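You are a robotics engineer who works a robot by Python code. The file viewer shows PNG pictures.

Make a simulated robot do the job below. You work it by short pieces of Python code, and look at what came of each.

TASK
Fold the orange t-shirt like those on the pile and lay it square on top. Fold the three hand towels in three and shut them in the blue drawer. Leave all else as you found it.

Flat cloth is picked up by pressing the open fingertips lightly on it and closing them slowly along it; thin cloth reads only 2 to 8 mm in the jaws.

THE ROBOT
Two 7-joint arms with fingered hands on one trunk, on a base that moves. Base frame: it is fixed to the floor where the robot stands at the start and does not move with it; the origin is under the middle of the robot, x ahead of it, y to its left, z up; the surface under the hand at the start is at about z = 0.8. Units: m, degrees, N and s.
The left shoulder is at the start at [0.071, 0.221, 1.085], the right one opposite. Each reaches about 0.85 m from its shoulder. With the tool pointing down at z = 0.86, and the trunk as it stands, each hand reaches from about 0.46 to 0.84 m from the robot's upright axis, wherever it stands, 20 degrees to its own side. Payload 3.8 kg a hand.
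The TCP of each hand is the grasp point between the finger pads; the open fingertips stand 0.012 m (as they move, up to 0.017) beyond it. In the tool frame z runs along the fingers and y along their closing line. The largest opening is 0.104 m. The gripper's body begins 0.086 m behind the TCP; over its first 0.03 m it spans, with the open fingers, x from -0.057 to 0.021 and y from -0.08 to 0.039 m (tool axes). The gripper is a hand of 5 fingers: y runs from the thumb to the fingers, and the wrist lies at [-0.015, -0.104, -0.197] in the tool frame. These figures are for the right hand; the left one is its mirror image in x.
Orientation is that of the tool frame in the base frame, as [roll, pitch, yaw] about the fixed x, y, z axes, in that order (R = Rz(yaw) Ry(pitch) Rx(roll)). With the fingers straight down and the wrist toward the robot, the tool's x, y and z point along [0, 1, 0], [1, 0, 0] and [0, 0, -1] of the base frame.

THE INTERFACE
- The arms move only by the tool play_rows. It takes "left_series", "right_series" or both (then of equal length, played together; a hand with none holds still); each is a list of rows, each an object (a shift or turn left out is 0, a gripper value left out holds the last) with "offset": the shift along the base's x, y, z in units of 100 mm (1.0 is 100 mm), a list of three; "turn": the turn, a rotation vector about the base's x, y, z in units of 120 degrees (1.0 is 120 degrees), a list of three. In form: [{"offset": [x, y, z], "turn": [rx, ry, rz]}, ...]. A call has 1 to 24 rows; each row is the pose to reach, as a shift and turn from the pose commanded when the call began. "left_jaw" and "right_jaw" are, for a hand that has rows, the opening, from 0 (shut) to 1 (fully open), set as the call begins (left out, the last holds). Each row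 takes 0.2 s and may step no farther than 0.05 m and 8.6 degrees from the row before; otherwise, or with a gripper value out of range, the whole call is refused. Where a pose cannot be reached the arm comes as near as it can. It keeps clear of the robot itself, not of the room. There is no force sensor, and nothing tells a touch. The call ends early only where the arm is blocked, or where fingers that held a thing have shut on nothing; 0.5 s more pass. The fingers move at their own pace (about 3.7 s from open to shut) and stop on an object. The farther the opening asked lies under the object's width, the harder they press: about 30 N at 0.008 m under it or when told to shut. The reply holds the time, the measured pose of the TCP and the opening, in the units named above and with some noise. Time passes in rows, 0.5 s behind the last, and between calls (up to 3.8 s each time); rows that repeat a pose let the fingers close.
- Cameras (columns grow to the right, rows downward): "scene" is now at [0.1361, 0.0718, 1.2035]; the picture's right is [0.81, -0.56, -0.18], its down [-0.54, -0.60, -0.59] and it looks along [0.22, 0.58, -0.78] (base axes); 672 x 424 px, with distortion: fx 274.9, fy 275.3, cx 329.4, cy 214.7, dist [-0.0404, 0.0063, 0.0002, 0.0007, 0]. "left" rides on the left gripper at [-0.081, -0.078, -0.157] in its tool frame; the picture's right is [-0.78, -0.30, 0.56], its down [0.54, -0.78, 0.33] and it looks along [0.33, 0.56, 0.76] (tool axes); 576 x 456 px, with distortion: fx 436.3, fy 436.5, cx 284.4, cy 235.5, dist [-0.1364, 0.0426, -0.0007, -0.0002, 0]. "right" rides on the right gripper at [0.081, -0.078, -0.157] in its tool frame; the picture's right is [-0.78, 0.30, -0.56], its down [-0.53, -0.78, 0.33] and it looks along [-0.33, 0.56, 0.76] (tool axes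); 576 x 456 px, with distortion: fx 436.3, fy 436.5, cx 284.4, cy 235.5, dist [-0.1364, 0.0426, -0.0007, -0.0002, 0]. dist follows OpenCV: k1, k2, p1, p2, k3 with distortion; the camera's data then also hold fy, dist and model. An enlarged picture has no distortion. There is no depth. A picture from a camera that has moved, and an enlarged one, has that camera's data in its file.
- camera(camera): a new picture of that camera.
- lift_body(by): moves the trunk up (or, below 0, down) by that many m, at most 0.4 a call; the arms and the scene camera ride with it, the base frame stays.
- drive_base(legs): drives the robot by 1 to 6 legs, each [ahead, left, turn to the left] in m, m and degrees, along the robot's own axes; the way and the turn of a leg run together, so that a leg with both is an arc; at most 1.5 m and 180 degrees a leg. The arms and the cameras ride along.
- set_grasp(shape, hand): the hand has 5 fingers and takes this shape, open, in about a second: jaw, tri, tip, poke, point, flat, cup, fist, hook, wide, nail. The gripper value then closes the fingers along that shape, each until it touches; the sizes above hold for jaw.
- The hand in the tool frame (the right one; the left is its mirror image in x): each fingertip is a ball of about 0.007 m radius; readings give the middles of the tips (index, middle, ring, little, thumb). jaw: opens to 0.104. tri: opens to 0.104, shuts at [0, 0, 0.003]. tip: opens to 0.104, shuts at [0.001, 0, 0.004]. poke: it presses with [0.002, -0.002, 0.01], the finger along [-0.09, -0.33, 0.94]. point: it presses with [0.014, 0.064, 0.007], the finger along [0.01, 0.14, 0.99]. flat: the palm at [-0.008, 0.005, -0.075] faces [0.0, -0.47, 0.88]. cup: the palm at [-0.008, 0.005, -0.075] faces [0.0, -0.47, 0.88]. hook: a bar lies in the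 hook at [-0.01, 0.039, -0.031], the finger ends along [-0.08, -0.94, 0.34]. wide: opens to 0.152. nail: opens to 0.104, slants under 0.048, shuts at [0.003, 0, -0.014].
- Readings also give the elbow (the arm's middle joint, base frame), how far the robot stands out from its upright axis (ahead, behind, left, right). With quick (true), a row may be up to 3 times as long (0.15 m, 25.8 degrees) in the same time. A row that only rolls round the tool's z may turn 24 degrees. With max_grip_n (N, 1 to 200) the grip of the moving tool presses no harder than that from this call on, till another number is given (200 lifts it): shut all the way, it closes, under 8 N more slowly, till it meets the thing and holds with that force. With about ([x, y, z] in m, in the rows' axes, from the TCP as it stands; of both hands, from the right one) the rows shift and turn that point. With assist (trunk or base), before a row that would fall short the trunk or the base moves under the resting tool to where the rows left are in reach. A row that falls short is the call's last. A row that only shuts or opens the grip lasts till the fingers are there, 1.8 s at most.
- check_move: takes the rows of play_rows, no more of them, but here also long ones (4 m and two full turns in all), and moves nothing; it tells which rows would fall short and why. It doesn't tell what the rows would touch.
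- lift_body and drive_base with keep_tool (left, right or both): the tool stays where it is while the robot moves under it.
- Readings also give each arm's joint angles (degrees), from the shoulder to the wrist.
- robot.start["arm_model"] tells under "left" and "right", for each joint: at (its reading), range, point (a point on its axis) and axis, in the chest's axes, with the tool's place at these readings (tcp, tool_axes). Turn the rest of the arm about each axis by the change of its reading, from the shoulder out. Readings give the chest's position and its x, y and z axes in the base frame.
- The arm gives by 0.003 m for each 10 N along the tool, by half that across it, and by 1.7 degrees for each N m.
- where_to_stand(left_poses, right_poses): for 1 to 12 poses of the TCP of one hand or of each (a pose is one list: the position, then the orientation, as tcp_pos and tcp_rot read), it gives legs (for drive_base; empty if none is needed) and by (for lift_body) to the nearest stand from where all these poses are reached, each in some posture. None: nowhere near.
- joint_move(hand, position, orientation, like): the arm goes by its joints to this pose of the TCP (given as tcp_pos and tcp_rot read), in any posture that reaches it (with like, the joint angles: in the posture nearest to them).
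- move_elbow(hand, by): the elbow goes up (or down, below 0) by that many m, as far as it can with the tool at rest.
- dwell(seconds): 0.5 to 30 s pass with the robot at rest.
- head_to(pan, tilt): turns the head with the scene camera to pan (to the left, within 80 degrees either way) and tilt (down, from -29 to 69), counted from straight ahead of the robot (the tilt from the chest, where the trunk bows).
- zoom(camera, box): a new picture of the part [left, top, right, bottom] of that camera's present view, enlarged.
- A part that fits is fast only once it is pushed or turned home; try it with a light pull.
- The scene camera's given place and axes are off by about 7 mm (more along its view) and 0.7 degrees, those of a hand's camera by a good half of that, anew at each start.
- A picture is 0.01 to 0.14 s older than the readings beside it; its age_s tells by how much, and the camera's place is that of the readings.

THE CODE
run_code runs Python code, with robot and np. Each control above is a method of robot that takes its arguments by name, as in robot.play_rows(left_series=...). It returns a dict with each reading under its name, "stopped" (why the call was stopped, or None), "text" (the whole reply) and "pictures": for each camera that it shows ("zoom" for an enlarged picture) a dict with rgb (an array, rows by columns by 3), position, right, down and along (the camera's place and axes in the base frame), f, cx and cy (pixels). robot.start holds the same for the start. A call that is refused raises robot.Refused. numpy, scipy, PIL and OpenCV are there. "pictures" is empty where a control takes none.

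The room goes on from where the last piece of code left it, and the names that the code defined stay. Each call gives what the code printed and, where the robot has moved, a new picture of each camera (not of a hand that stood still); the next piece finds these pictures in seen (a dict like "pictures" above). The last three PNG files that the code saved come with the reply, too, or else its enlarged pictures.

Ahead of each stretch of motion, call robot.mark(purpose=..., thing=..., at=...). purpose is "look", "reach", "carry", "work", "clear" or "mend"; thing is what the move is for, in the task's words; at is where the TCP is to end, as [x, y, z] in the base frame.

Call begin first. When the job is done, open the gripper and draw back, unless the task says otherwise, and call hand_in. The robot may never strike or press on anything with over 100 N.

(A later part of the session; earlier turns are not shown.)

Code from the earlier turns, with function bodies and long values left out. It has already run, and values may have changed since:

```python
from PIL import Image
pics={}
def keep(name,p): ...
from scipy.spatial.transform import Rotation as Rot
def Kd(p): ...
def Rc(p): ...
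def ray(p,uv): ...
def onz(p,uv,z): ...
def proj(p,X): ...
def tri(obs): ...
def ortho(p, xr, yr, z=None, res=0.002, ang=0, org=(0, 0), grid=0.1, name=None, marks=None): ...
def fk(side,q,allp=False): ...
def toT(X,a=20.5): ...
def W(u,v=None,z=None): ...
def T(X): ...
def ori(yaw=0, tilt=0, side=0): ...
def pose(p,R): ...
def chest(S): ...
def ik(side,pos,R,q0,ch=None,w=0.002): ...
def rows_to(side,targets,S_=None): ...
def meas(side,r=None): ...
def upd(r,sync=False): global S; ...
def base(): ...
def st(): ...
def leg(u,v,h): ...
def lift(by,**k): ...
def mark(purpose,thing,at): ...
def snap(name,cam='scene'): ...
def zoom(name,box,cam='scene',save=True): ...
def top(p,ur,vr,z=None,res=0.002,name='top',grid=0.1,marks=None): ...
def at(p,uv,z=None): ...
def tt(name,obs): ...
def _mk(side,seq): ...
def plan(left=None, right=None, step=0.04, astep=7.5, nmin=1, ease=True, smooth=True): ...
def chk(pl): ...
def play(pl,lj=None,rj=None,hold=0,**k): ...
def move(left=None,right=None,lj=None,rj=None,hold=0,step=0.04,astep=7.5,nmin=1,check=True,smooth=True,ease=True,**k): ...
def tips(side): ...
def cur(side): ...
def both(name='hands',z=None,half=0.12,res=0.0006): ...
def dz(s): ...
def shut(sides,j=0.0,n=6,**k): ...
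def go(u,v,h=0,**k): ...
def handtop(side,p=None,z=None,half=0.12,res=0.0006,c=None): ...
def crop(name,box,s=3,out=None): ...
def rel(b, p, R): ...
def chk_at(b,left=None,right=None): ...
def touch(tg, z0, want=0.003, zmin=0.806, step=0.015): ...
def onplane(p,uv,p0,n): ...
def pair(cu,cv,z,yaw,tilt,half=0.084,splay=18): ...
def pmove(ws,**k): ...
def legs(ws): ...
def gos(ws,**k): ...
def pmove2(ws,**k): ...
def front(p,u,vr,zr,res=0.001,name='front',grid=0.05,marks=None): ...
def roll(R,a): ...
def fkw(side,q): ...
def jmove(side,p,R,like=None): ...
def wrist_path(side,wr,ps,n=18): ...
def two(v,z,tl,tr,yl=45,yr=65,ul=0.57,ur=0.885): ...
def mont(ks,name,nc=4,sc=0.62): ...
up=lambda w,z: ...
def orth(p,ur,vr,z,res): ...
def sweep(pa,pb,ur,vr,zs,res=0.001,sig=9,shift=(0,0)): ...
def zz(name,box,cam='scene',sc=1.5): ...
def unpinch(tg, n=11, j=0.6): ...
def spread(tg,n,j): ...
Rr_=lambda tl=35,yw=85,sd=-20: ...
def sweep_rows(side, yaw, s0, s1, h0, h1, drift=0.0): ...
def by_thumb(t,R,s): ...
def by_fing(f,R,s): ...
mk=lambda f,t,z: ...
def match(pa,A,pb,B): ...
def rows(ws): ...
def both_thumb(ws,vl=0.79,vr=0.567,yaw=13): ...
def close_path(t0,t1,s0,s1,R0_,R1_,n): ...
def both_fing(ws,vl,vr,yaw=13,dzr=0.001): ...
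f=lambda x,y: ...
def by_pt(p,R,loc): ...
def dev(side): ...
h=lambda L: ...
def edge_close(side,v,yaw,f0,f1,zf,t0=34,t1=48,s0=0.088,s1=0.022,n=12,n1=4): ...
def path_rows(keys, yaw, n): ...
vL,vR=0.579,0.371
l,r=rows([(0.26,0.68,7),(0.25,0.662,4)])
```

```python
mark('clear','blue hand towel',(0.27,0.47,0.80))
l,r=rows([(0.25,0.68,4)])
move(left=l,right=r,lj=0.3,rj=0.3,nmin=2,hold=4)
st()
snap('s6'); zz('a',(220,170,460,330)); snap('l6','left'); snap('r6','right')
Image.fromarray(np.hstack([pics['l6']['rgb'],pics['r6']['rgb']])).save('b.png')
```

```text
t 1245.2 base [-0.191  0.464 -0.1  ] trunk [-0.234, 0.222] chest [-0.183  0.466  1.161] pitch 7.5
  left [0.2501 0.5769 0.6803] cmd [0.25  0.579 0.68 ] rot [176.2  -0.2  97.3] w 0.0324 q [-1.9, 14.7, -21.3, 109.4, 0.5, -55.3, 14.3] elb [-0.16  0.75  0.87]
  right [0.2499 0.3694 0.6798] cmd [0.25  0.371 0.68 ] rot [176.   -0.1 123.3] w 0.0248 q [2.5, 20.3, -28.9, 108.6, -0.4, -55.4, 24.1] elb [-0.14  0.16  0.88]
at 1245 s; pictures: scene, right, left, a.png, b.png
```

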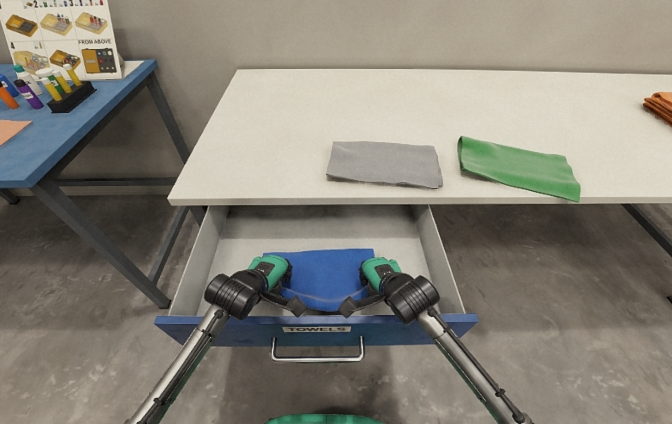

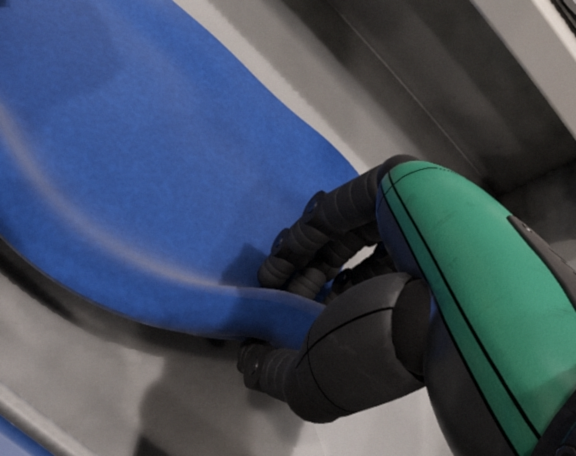

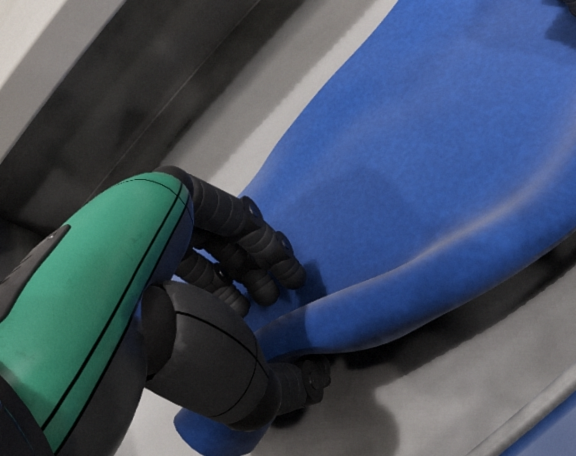

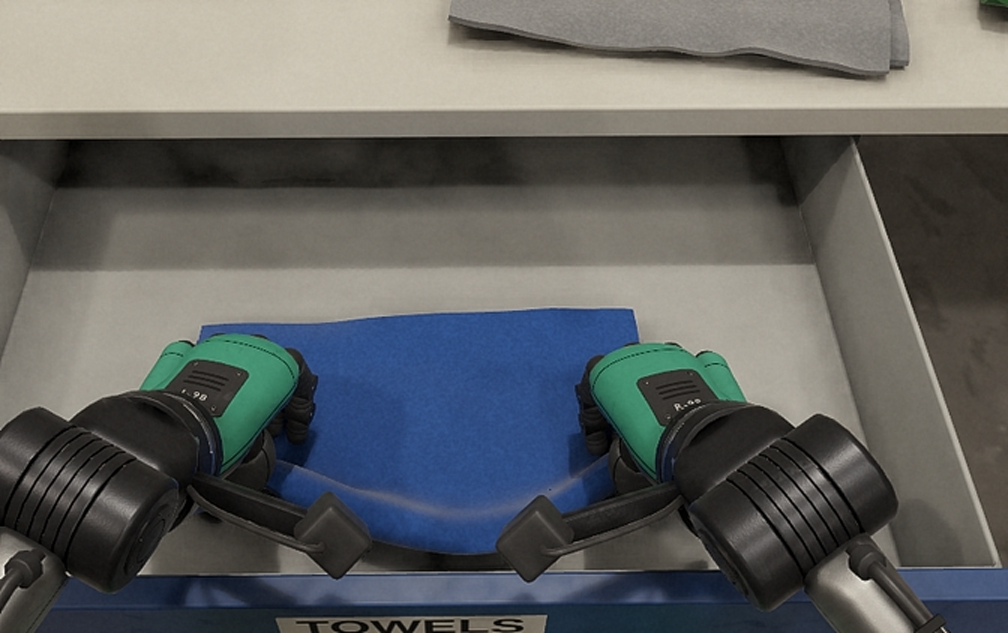

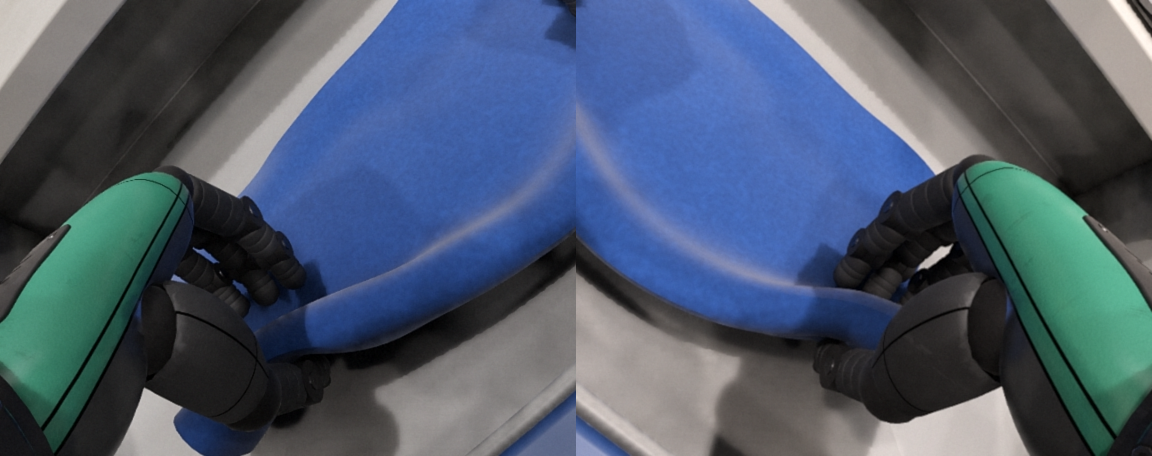

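```python
l,r=rows([(0.243,0.695,3),(0.238,0.73,3),(0.27,0.80,8),(0.36,0.875,15)])
move(left=l,right=r,lj=0.6,rj=0.6,step=0.02)
st()
snap('s7'); zz('a',(220,170,460,330)); snap('l7','left'); snap('r7','right')
Image.fromarray(np.hstack([pics['l7']['rgb'],pics['r7']['rgb']])).save('b.png')
```

```text
t 1248.3 base [-0.191  0.464 -0.1  ] trunk [-0.234, 0.222] chest [-0.183  0.466  1.162] pitch 7.5
  left [0.3599 0.5768 0.8756] cmd [0.36  0.579 0.875] rot [165.3  -0.3  97.4] w 0.0616 q [20.7, 12.5, -17.6, 115.4, 8.3, -72.4, 10.9] elb [-0.05  0.74  0.88]
  right [0.3611 0.3696 0.8752] cmd [0.36  0.371 0.875] rot [164.9  -0.4 123.4] w 0.0619 q [24.0, 17.5, -23.7, 114.4, 9.5, -71.1, 18.6] elb [-0.04  0.17  0.89]
at 1248 s; pictures: scene, right, left, a.png, b.png
```

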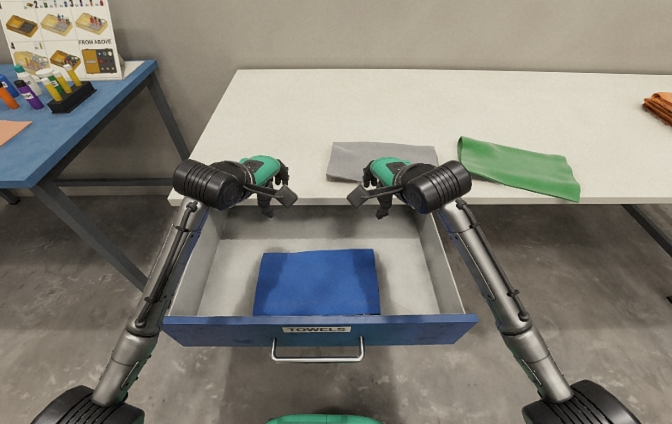

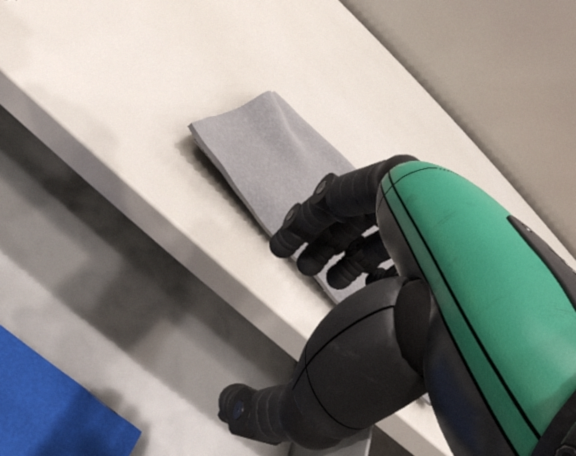

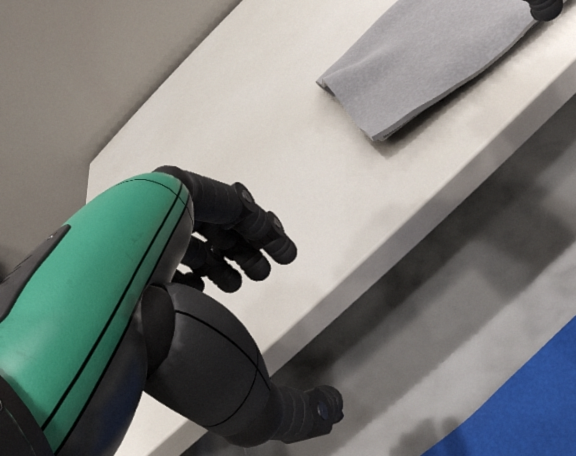

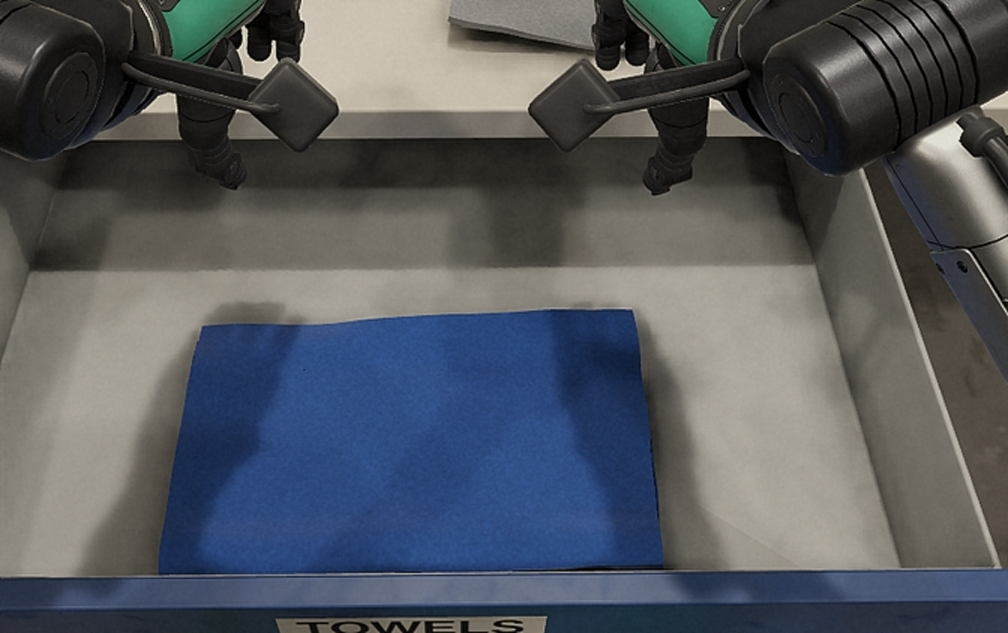

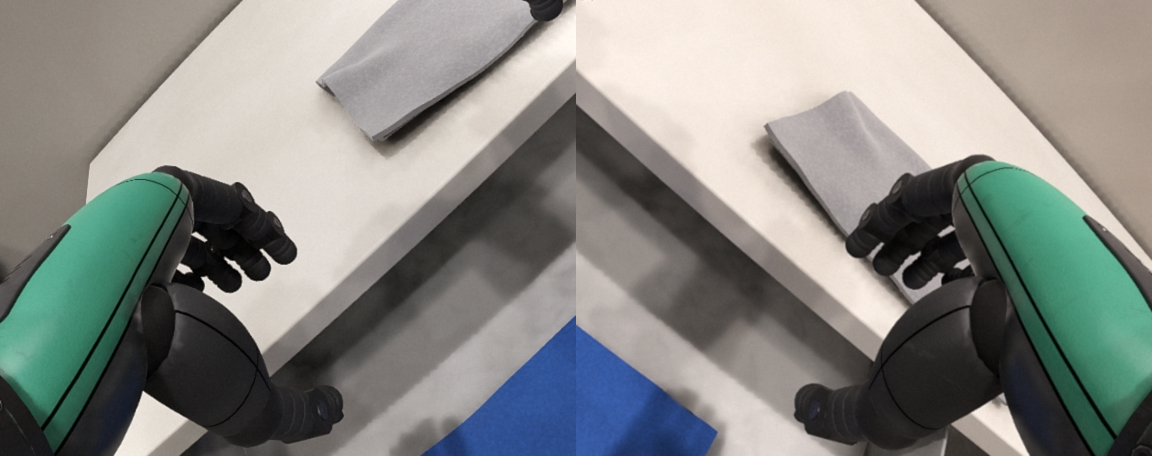

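```python
pics['a7']=pics['a']
tt('blue far right',[('a7',(633/1.5,310/1.5)),('r7',(141,431))])
print(at(pics['a7'],np.array([(202,326),(633,310),(662,566),(160,572)])/1.5,0.665).round(3))
tt('grey near-left',[('l7',(373,138)),('r7',(190,125))])
tt('grey far-left',[('l7',(317,82)),('r7',(272,91))])
top(pics['s2'],(0.35,0.75),(-0.3,0.55),z=0.82,res=0.001,name='t')
```

```text
blue far right [0.3913 0.3396 0.6182] [0.001, 0.001]
[[0.349 0.639 0.665]
 [0.361 0.348 0.665]
 [0.185 0.35  0.665]
 [0.183 0.638 0.665]]
grey near-left [0.5046 0.4787 0.8133] [0.0033, 0.0033]
grey far-left [0.6633 0.463  0.8047] [0.0055, 0.0055]
at 1248 s; pictures: t.png
```

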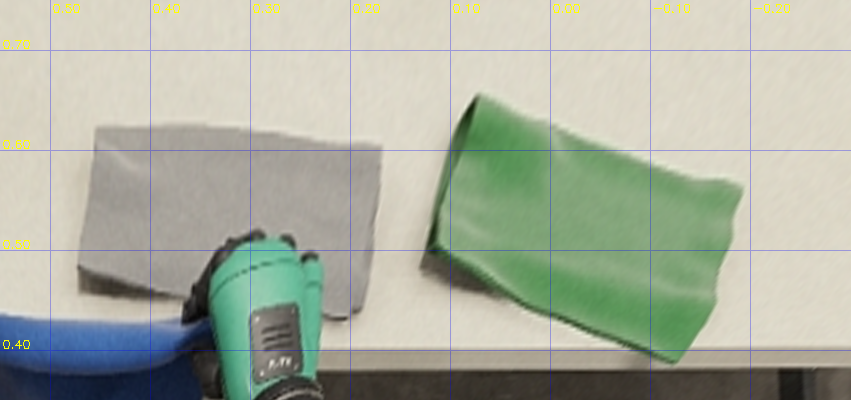

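```python
top(pics['s4'],(0.35,0.75),(-0.3,0.55),z=0.82,res=0.001,name='t')
zz('b',(130,0,430,240),'left'); zz('c',(150,50,450,290),'right')
```

```text
at 1248 s; pictures: t.png, b.png, c.png
```

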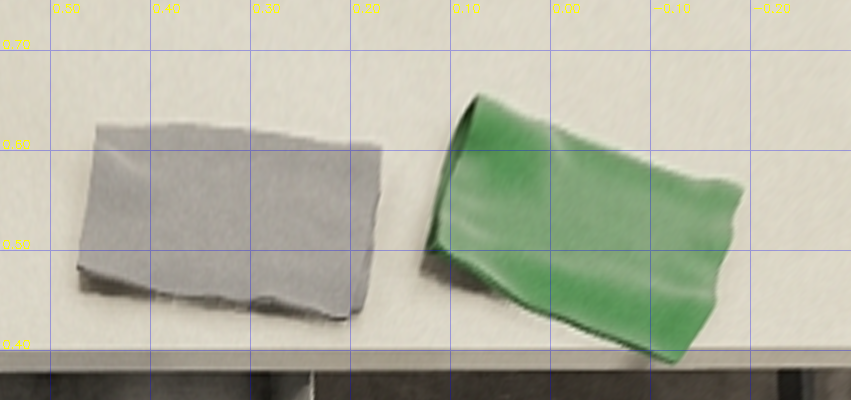

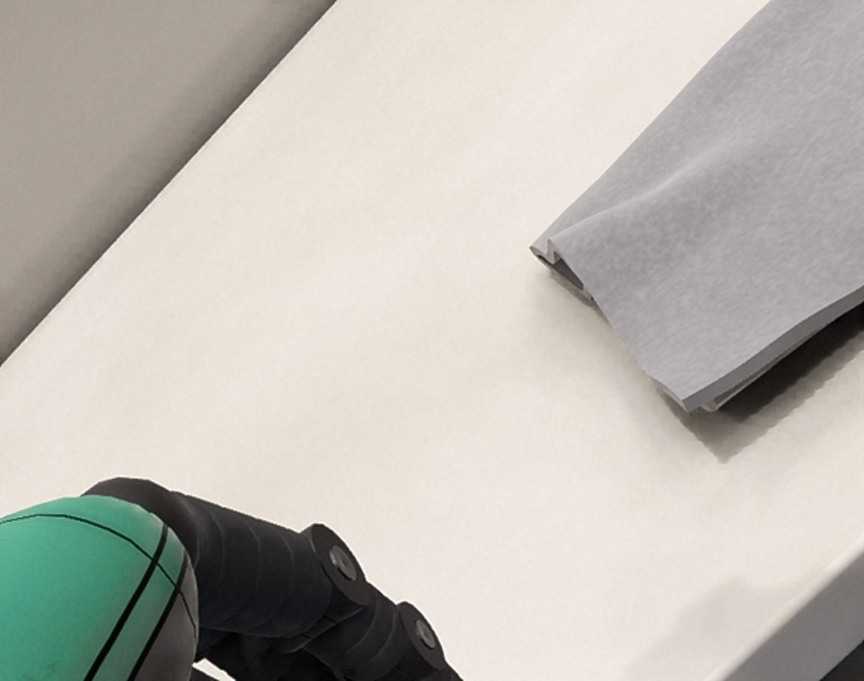

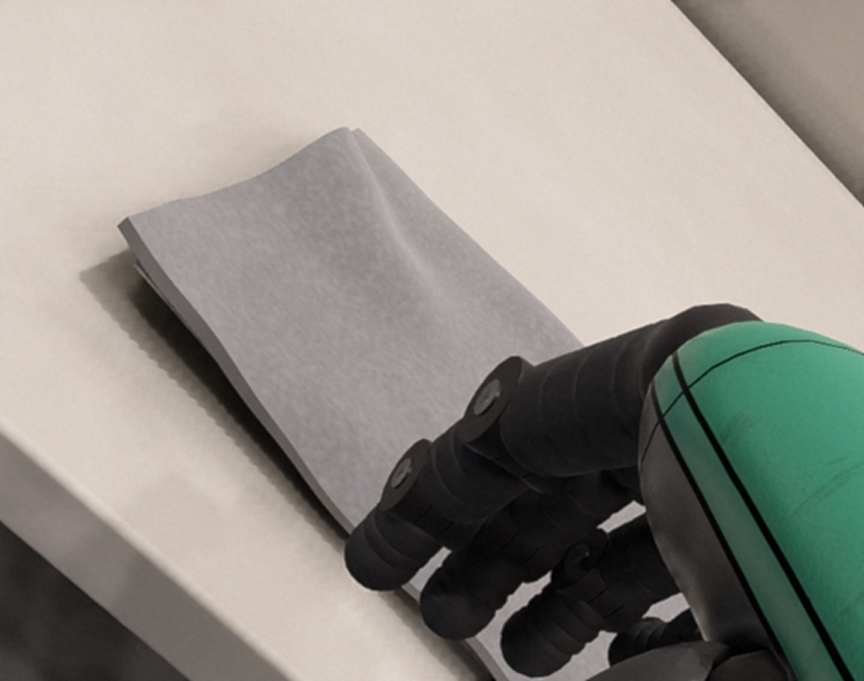

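```python
for tl in (0,6,12):
    L=[((0.50,0.45,0.87),ori(-19,tl+5)),((0.56,0.418,0.84),ori(-21,tl)),((0.56,0.418,0.818),ori(-21,tl)),((0.437,0.592,0.818),ori(-13,tl))]
    R=[((0.47,0.25,0.87),ori(7,tl+5)),((0.525,0.224,0.84),ori(5,tl)),((0.525,0.224,0.818),ori(5,tl)),((0.437,0.395,0.818),ori(13,tl))]
    print(tl,chk(plan(L,R))[:700])
print([ (j['range']) for j in robot.start['arm_model']['left']['joints']] if 'joints' in robot.start['arm_model']['left'] else robot.start['arm_model']['left'].keys())
```

```text
0 left hand would fall short: row 9, 10, 11, 12, 13, 14 (row 9: the arm is stretched; short by 0.013 m and 1.0 degrees; another posture of the arm reaches the last pose; with assist the robot looks for a place from which the rows are in reach)
6 left hand would fall short: row 10, 11, 12, 13 (row 10: the arm is stretched; short by 0.019 m and 2.0 degrees; another posture of the arm reaches the last pose; with assist the robot looks for a place from which the rows are in reach)
12 left hand would fall short: row 10, 11, 12 (row 10: the arm is stretched; short by 0.005 m and 0.0 degrees; another posture of the arm reaches the last pose; with assist the robot looks for a place from which the rows are in reach)
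dict_keys(['at', 'range', 'point', 'axis', 'slides', 'tcp', 'tool_axes'])
at 1248 s; pictures: scene
```

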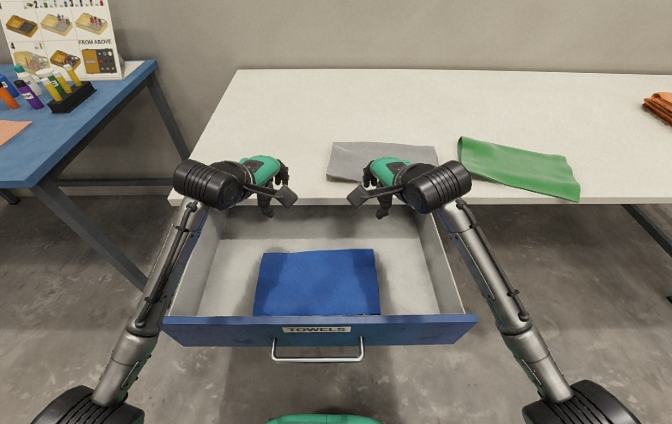

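```python
print(robot.start['arm_model']['left']['range'])
for u,v,tl in ((0.545,0.425,0),(0.535,0.425,0),(0.525,0.425,0),(0.545,0.425,8)):
    L=[((0.49,0.46,0.865),ori(-19,tl+5)),((u,v,0.838),ori(-21,tl)),((u,v,0.818),ori(-21,tl)),((u-0.123,0.597,0.818),ori(-13,tl))]
    print(u,tl,chk(plan(L,None))[:200])
print(robot.where_to_stand(left_poses=[list(W((0.56,0.42,0.818)))+list(Rot.from_matrix(ori(-21,0)).as_euler('xyz',degrees=True))])['text'][:400])
```

```text
[[-66.0, 170.0], [-23.0, 147.0], [-147.0, 147.0], [2.0, 144.0], [-164.0, 164.0], [-115.0, 115.0], [-172.0, 172.0]]
0.545 0 left hand would fall short: row 9, 10, 11, 12 (row 9: the arm is stretched; short by 0.016 m and 1.0 degrees; another posture of the arm reaches the last pose; with assist the robot looks for a place 
0.535 0 left hand would fall short: row 9, 10, 11 (row 9: the arm is stretched; short by 0.01 m and 1.0 degrees; another posture of the arm reaches the last pose; with assist the robot looks for a place from 
0.525 0 left hand would fall short: row 9, 10 (row 9: the arm is stretched; short by 0.005 m and 0.0 degrees; another posture of the arm reaches the last pose; with assist the robot looks for a place from whi
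0.545 8 left hand would fall short: row 10 (row 10: the arm is stretched; short by 0.009 m and 0.0 degrees; another posture of the arm reaches the last pose; with assist the robot looks for a place from which
legs: [[0.075, -0.075, 0.0]]
by: -0.2
at 1248 s; pictures: scene
```

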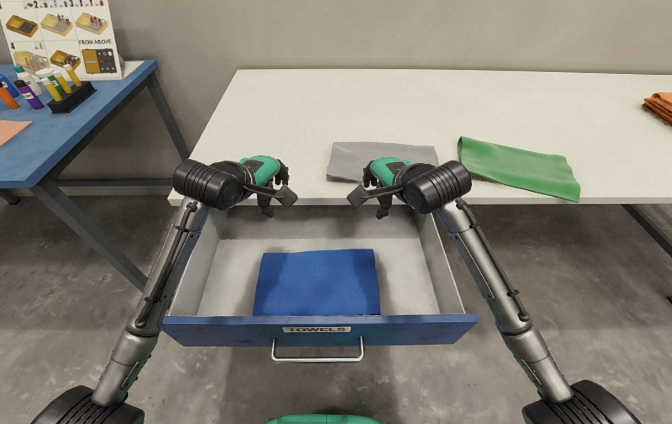

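```python
def seq_check(b):
    L=[((0.50,0.45,0.87),ori(-19,5)),((0.555,0.42,0.838),ori(-21,0)),((0.555,0.42,0.818),ori(-21,0)),((0.435,0.592,0.818),ori(-13,0))]
    R=[((0.47,0.25,0.87),ori(7,5)),((0.52,0.224,0.838),ori(5,0)),((0.52,0.224,0.818),ori(5,0)),((0.435,0.395,0.818),ori(13,0))]
    print(b,chk_at(b,L,R)[:250])
    global vL,vR
    vL,vR=0.595,0.392
    l,r=rows([(0.36,0.82,40),(0.41,0.79,53),(0.41,0.82,50),(0.35,0.905,45),(0.382,0.78,40),(0.28,0.72,14),(0.25,0.695,4)])
    print('   ',chk_at(b,l,r)[:250])
for b in ((-0.191,0.40,-5),(-0.191,0.36,0),(-0.191,0.42,-8)): seq_check(b)
```

```text
(-0.191, 0.4, -5) every row is in reach
    every row is in reach
(-0.191, 0.36, 0) left hand would fall short: row 8, 9, 10 (row 8: the arm is stretched; short by 0.004 m and 0.0 degrees; another posture of the arm reaches the last pose; with assist the robot looks for a place from which the rows are in reach)
    every row is in reach
(-0.191, 0.42, -8) every row is in reach
    every row is in reach
at 1248 s; pictures: scene
```

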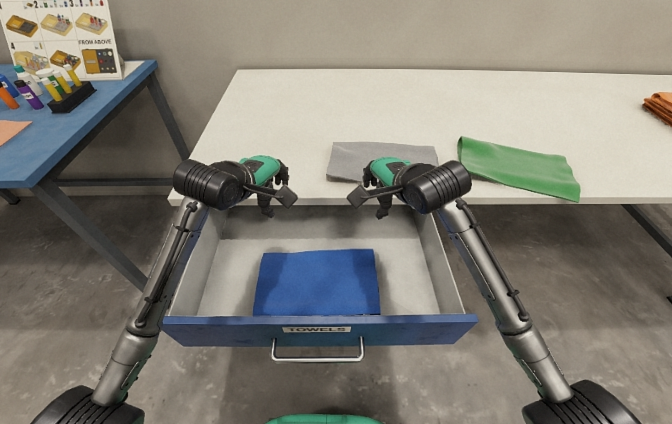

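```python
mark('reach','grey hand towel',(0.555,0.42,0.818))
go(-0.191,0.40,-5)
L=[((0.50,0.43,0.868),ori(-20,4)),((0.555,0.42,0.836),ori(-21,0))]
R=[((0.465,0.235,0.868),ori(6,4)),((0.52,0.224,0.836),ori(5,0))]
move(left=L,right=R,lj=0.4,rj=0.4,step=0.03)
st(); print(tips('left').round(3)); print(tips('right').round(3))
snap('s8'); zz('a',(220,100,460,260)); snap('l8','left'); snap('r8','right')
Image.fromarray(np.hstack([pics['l8']['rgb'],pics['r8']['rgb']])).save('b.png')
```

```text
t 1252.4 base [-0.191  0.406 -4.9  ] trunk [-0.234, 0.222] chest [-0.183  0.402  1.162] pitch 7.5
  left [0.5551 0.4186 0.8356] cmd [0.555 0.42  0.836] rot [-179.9    0.2   89.3] w 0.041 q [74.6, -2.1, -32.1, 24.8, 29.6, -51.8, -1.4] elb [0.15 0.57 1.07]
  right [0.5198 0.2232 0.8361] cmd [0.52  0.224 0.836] rot [180.   -0.2 115.5] w 0.0418 q [65.3, 7.4, -34.8, 46.6, 26.9, -59.9, 10.1] elb [0.09 0.13 1.02]
[[0.579 0.403 0.832]
 [0.585 0.419 0.832]
 [0.592 0.434 0.835]
 [0.598 0.447 0.847]
 [0.528 0.429 0.833]]
[[0.546 0.231 0.831]
 [0.549 0.215 0.832]
 [0.551 0.199 0.836]
 [0.553 0.182 0.848]
 [0.491 0.221 0.832]]
at 1252 s; pictures: scene, right, left, a.png, b.png
```

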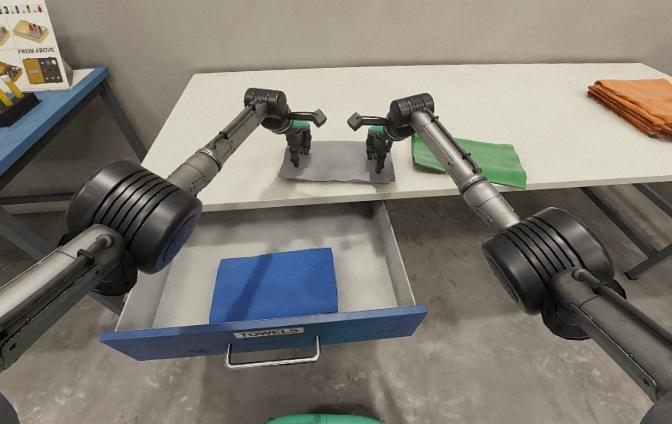

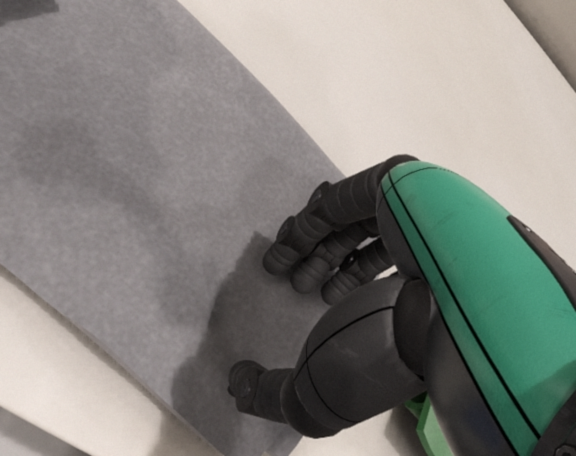

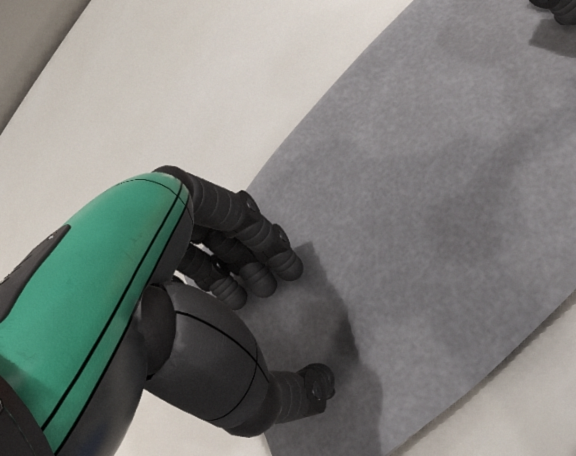

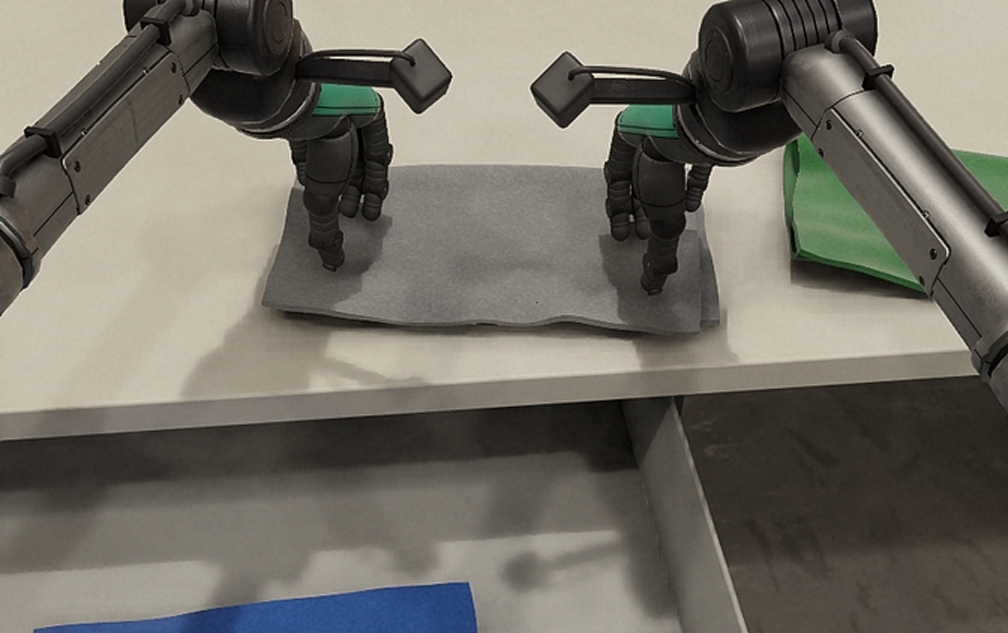

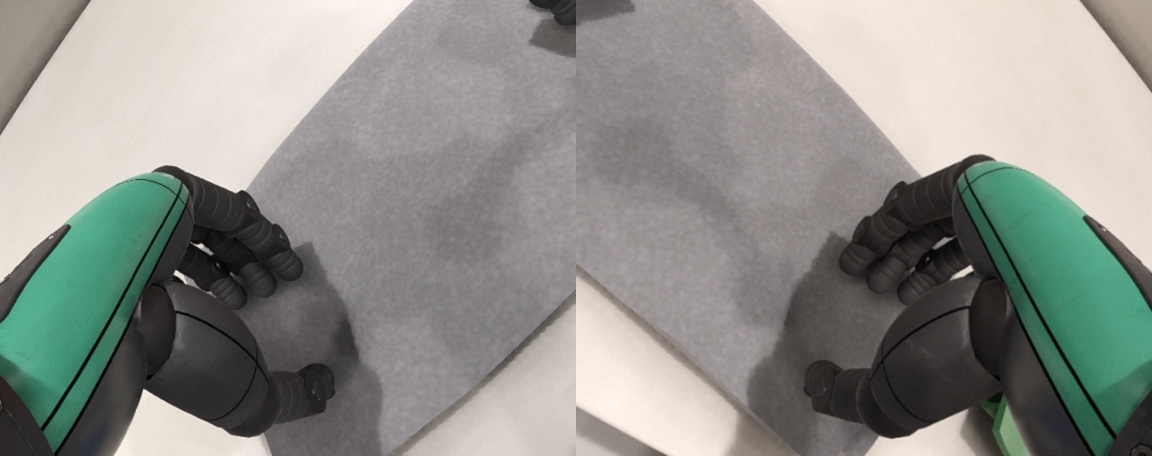

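```python
print('near edge L',at(pics['l8'],[(384,455),(480,385),(575,292)],0.822).round(3))
print('near edge R',at(pics['r8'],[(222,455),(100,355),(0,265)],0.822).round(3))
touch({'left':(0.555,0.42),'right':(0.52,0.224)},0.819,want=0.0025,zmin=0.812,step=0.008)
st(); print(tips('left').round(3)); print(tips('right').round(3))
```

```text
near edge L [[0.489 0.431 0.822]
 [0.481 0.386 0.822]
 [0.478 0.34  0.822]]
near edge R [[0.46  0.215 0.822]
 [0.469 0.277 0.822]
 [0.476 0.325 0.822]]
{'left': (0.819, 0.0032), 'right': (0.819, 0.004)}
t 1253.4 base [-0.191  0.406 -4.9  ] trunk [-0.234, 0.222] chest [-0.184  0.402  1.162] pitch 7.4
  left [0.555  0.418  0.8222] cmd [0.555 0.42  0.819] rot [179.8   0.1  89.3] w 0.041 q [76.8, -4.4, -31.4, 16.8, 30.4, -47.1, -4.1] elb [0.15 0.56 1.08]
  right [0.5203 0.2224 0.823 ] cmd [0.52  0.224 0.819] rot [179.6  -0.1 115.5] w 0.0414 q [64.8, 6.8, -34.9, 44.4, 26.7, -57.3, 9.6] elb [0.09 0.14 1.02]
[[0.579 0.403 0.818]
 [0.585 0.419 0.818]
 [0.592 0.433 0.822]
 [0.598 0.446 0.834]
 [0.528 0.428 0.819]]
[[0.547 0.231 0.818]
 [0.548 0.213 0.819]
 [0.552 0.198 0.823]
 [0.554 0.182 0.835]
 [0.492 0.22  0.819]]
at 1253 s; pictures: scene, right, left
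```

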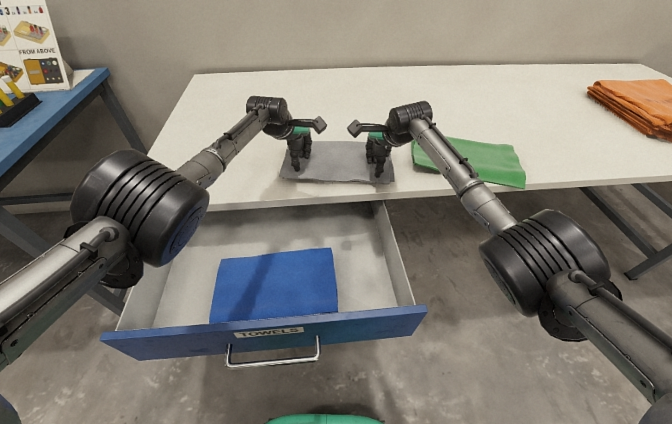

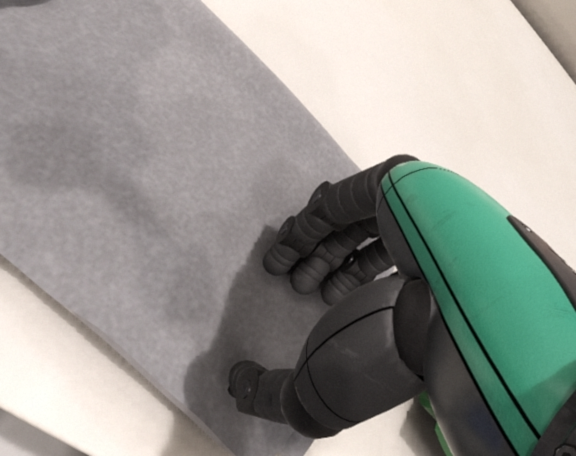

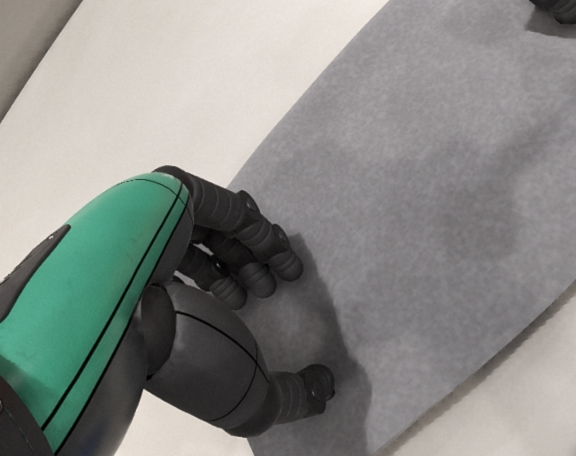

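```python
mark('carry','grey hand towel',(0.433,0.593,0.819))
move(left=[((0.505,0.525,0.819),ori(-17,0))],right=[((0.483,0.327,0.8198),ori(9,0))],step=0.012)
st()
snap('s9'); zz('a',(170,100,410,260)); snap('l9','left'); snap('r9','right')
print('near edge L',at(pics['l9'],[(384,455),(480,385),(575,292)],0.822).round(3))
```

```text
t 1255.9 base [-0.191  0.406 -4.9  ] trunk [-0.234, 0.222] chest [-0.184  0.402  1.162] pitch 7.5
  left [0.5058 0.5215 0.8226] cmd [0.505 0.525 0.819] rot [179.8  -0.1  93.2] w 0.04 q [53.2, 17.6, -28.4, 65.3, 29.2, -64.5, 5.2] elb [0.1  0.67 0.98]
  right [0.4831 0.3254 0.8228] cmd [0.483  0.327  0.8198] rot [179.7  -0.2 119. ] w 0.0428 q [59.0, 2.2, -39.1, 57.0, 19.8, -63.5, 19.1] elb [0.08 0.16 0.99]
near edge L [[0.437 0.525 0.822]
 [0.432 0.483 0.822]
 [0.432 0.44  0.822]]
at 1256 s; pictures: scene, right, left, a.png
```

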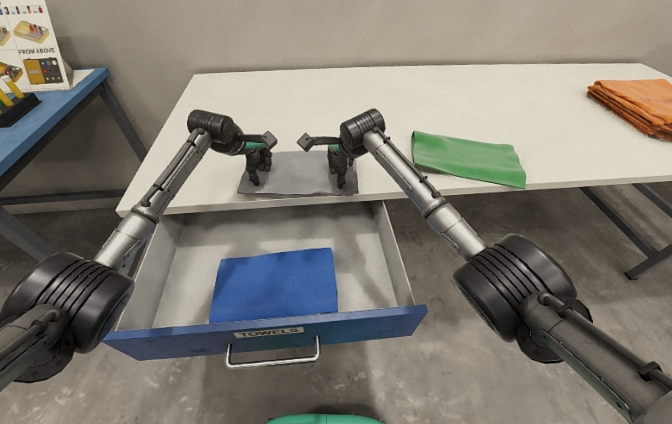

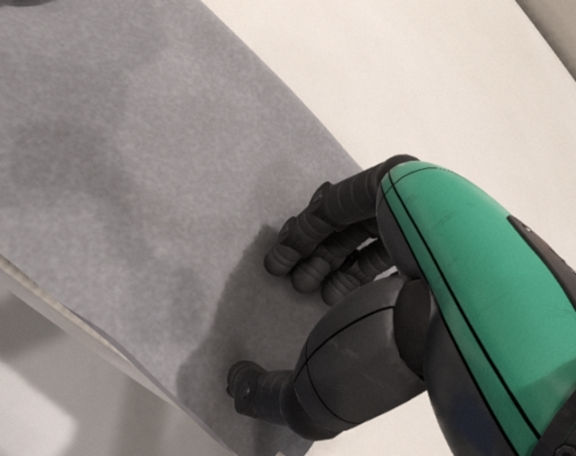

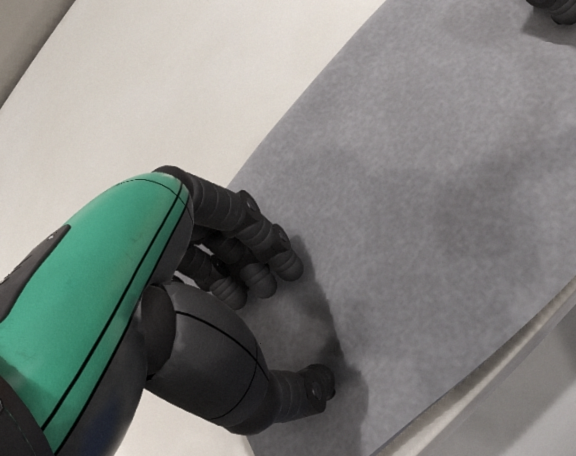

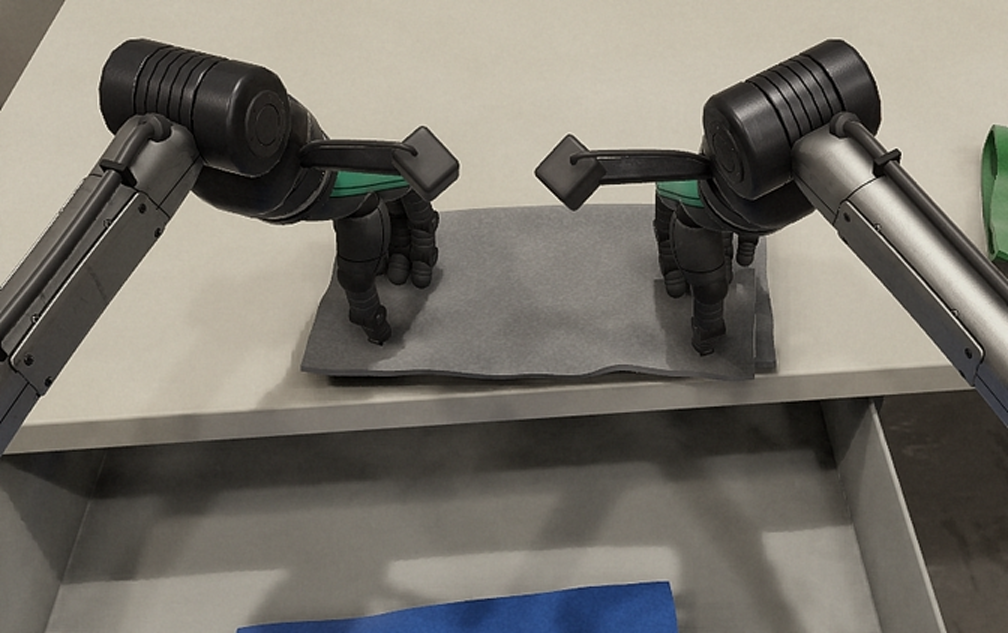

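```python
move(left=[((0.429,0.594,0.819),ori(-13,0))],right=[((0.421,0.395,0.8198),ori(13,0))],step=0.012)
st()
snap('s10'); zz('a',(150,100,390,260)); snap('l10','left'); snap('r10','right')
```

```text
t 1258.1 base [-0.191  0.406 -4.9  ] trunk [-0.234, 0.222] chest [-0.184  0.402  1.162] pitch 7.5
  left [0.4295 0.5913 0.821 ] cmd [0.429 0.594 0.819] rot [179.7   0.   97.1] w 0.0353 q [35.6, 31.2, -21.3, 91.4, 31.2, -70.4, 11.7] elb [0.03 0.75 0.94]
  right [0.4213 0.3936 0.8224] cmd [0.421  0.395  0.8198] rot [179.2  -0.1 122.9] w 0.0425 q [50.9, 1.6, -43.4, 73.3, 14.6, -70.4, 25.4] elb [0.05 0.17 0.96]
at 1259 s; pictures: scene, right, left, a.png
```

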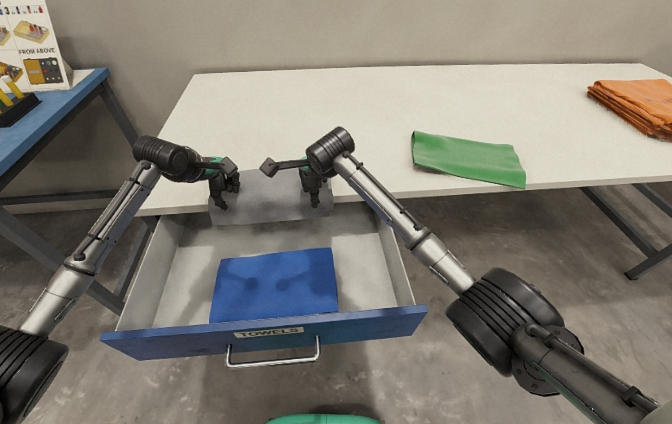

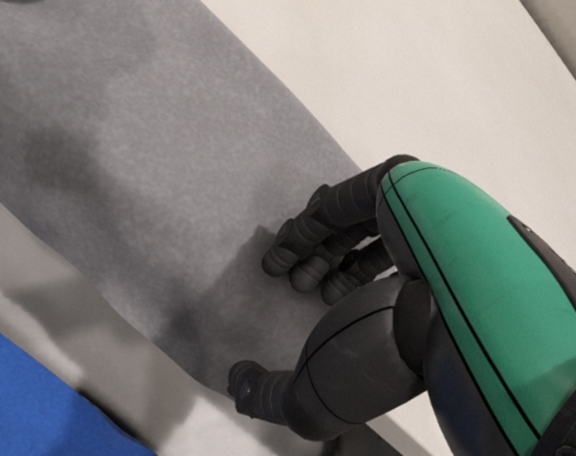

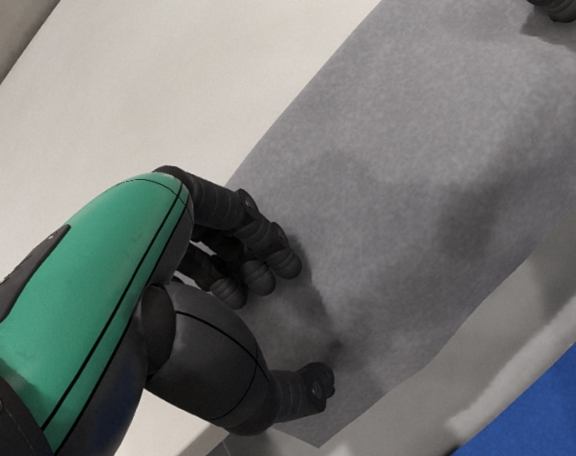

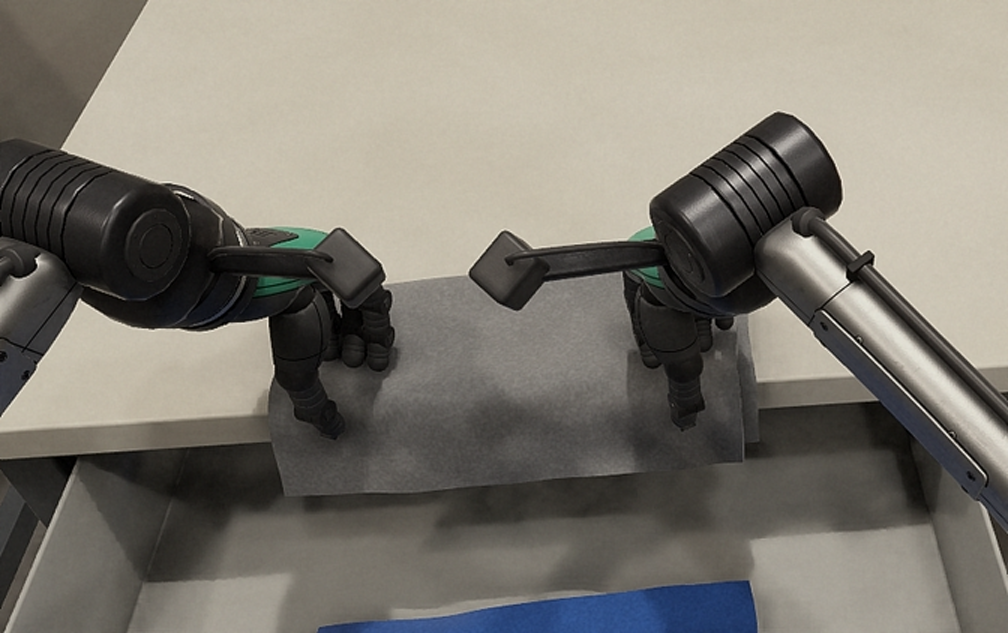

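```python
pics['a10']=pics['a']
tt('flap near-left',[('a10',(285/1.5,495/1.5)),('l10',(318,447))])
print(at(pics['a10'],np.array([(285,495),(500,485),(744,461),(760,441)])/1.5,0.77).round(3))
print(at(pics['a10'],np.array([(285,495),(500,485),(744,461),(760,441)])/1.5,0.755).round(3))
print('far',at(pics['l10'],[(380,0),(300,90),(228,185)],0.815).round(3),at(pics['r10'],[(202,0),(280,80),(360,168)],0.815).round(3))
```

```text
flap near-left [0.3948 0.6428 0.754 ] [0.0019, 0.0019]
[[0.38  0.633 0.77 ]
 [0.377 0.503 0.77 ]
 [0.383 0.351 0.77 ]
 [0.399 0.339 0.77 ]]
[[0.393 0.64  0.755]
 [0.389 0.506 0.755]
 [0.396 0.35  0.755]
 [0.412 0.338 0.755]]
far [[0.537 0.449 0.815]
 [0.534 0.516 0.815]
 [0.523 0.583 0.815]] [[0.541 0.535 0.815]
 [0.543 0.47  0.815]
 [0.543 0.397 0.815]]
at 1259 s; pictures: none, as the robot has not moved
```

```python
mark('reach','grey hand towel',(0.413,0.598,0.817))
def tw(keys,yaw): return [(by_thumb((u,v,z),ori(yaw,t),sx),ori(yaw,t)) for u,v,z,sx,t in keys]
L=[((0.425,0.595,0.842),ori(-13,3))]+tw([(0.362,0.60,0.825,0.095,25),(0.353,0.60,0.78,0.119,47),(0.378,0.60,0.739,0.119,56)],-13)
pl=plan(L,None,step=0.025,astep=5.5); print(chk(pl),len(pl['left']))
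play({'left':pl['left'][:2]})
play({'left':pl['left'][2:]},lj=1.0)
st(); print(tips('left').round(3))
snap('s11'); zz('a',(150,120,390,280)); snap('l11','left'); snap('r11','right')
```

```text
every row is in reach 11
t 1262.4 base [-0.191  0.406 -4.9  ] trunk [-0.234, 0.222] chest [-0.184  0.402  1.162] pitch 7.4
  left [0.4075 0.5911 0.7894] cmd [0.408  0.5931 0.79  ] rot [124.1   0.1  97.6] w 0.0968 q [-0.2, 16.9, -4.1, 93.1, -2.0, 9.2, 18.3] elb [-0.13  0.7   0.88]
  right [0.421  0.394  0.8225] cmd [0.421  0.395  0.8198] rot [179.4   0.2 123.4] w 0.0414 q [51.1, 1.6, -43.5, 73.1, 14.9, -70.5, 24.7] elb [0.05 0.17 0.96]
[[0.44  0.578 0.832]
 [0.445 0.594 0.836]
 [0.447 0.611 0.839]
 [0.433 0.63  0.847]
 [0.375 0.598 0.74 ]]
at 1265 s; pictures: scene, left, a.png
```

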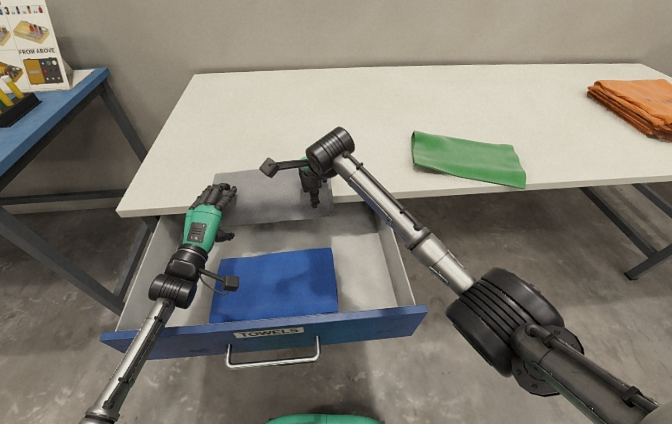

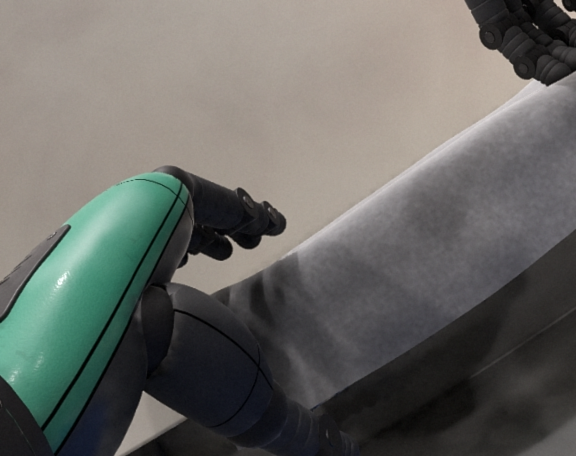

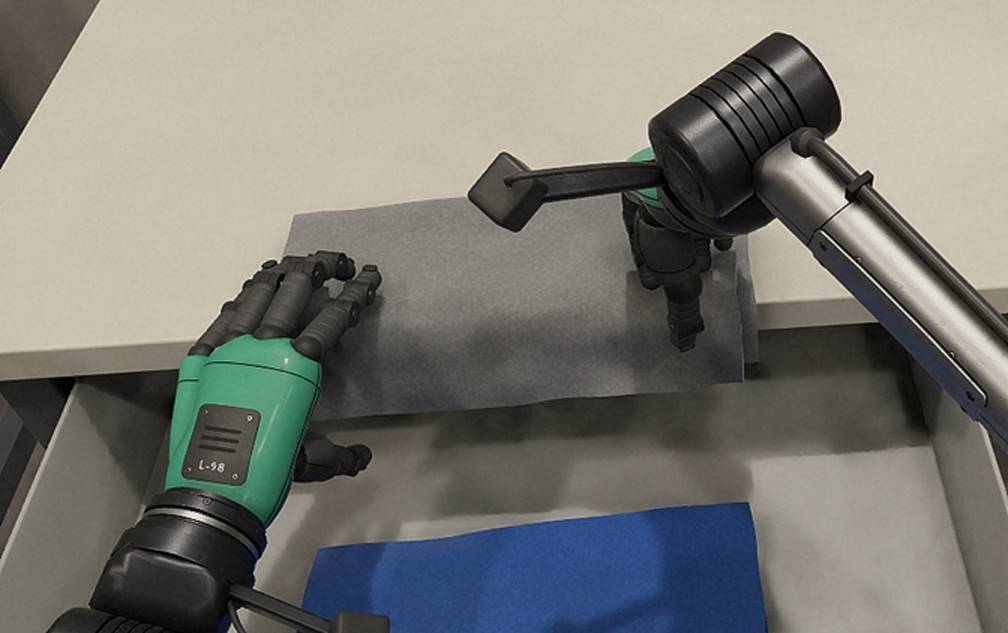

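```python
for u0 in (0.385,0.395,0.405): print(u0,onplane(pics['l11'],[(320,405),(400,355),(490,297),(575,232)],(u0,0,0),(1,0,0)).round(3).tolist())
zz('b',(150,250,450,456),'left')
g=(pics['b']['rgb']/255.)**0.55; Image.fromarray((g*255).astype(np.uint8)).resize((900,618)).save('b.png')
```

```text
0.385 [[0.385, 0.596, 0.756], [0.385, 0.559, 0.756], [0.385, 0.519, 0.756], [0.385, 0.479, 0.759]]
0.395 [[0.395, 0.598, 0.752], [0.395, 0.559, 0.753], [0.395, 0.517, 0.753], [0.395, 0.474, 0.756]]
0.405 [[0.405, 0.601, 0.749], [0.405, 0.56, 0.749], [0.405, 0.515, 0.749], [0.405, 0.47, 0.752]]
at 1267 s; pictures: b.png
```

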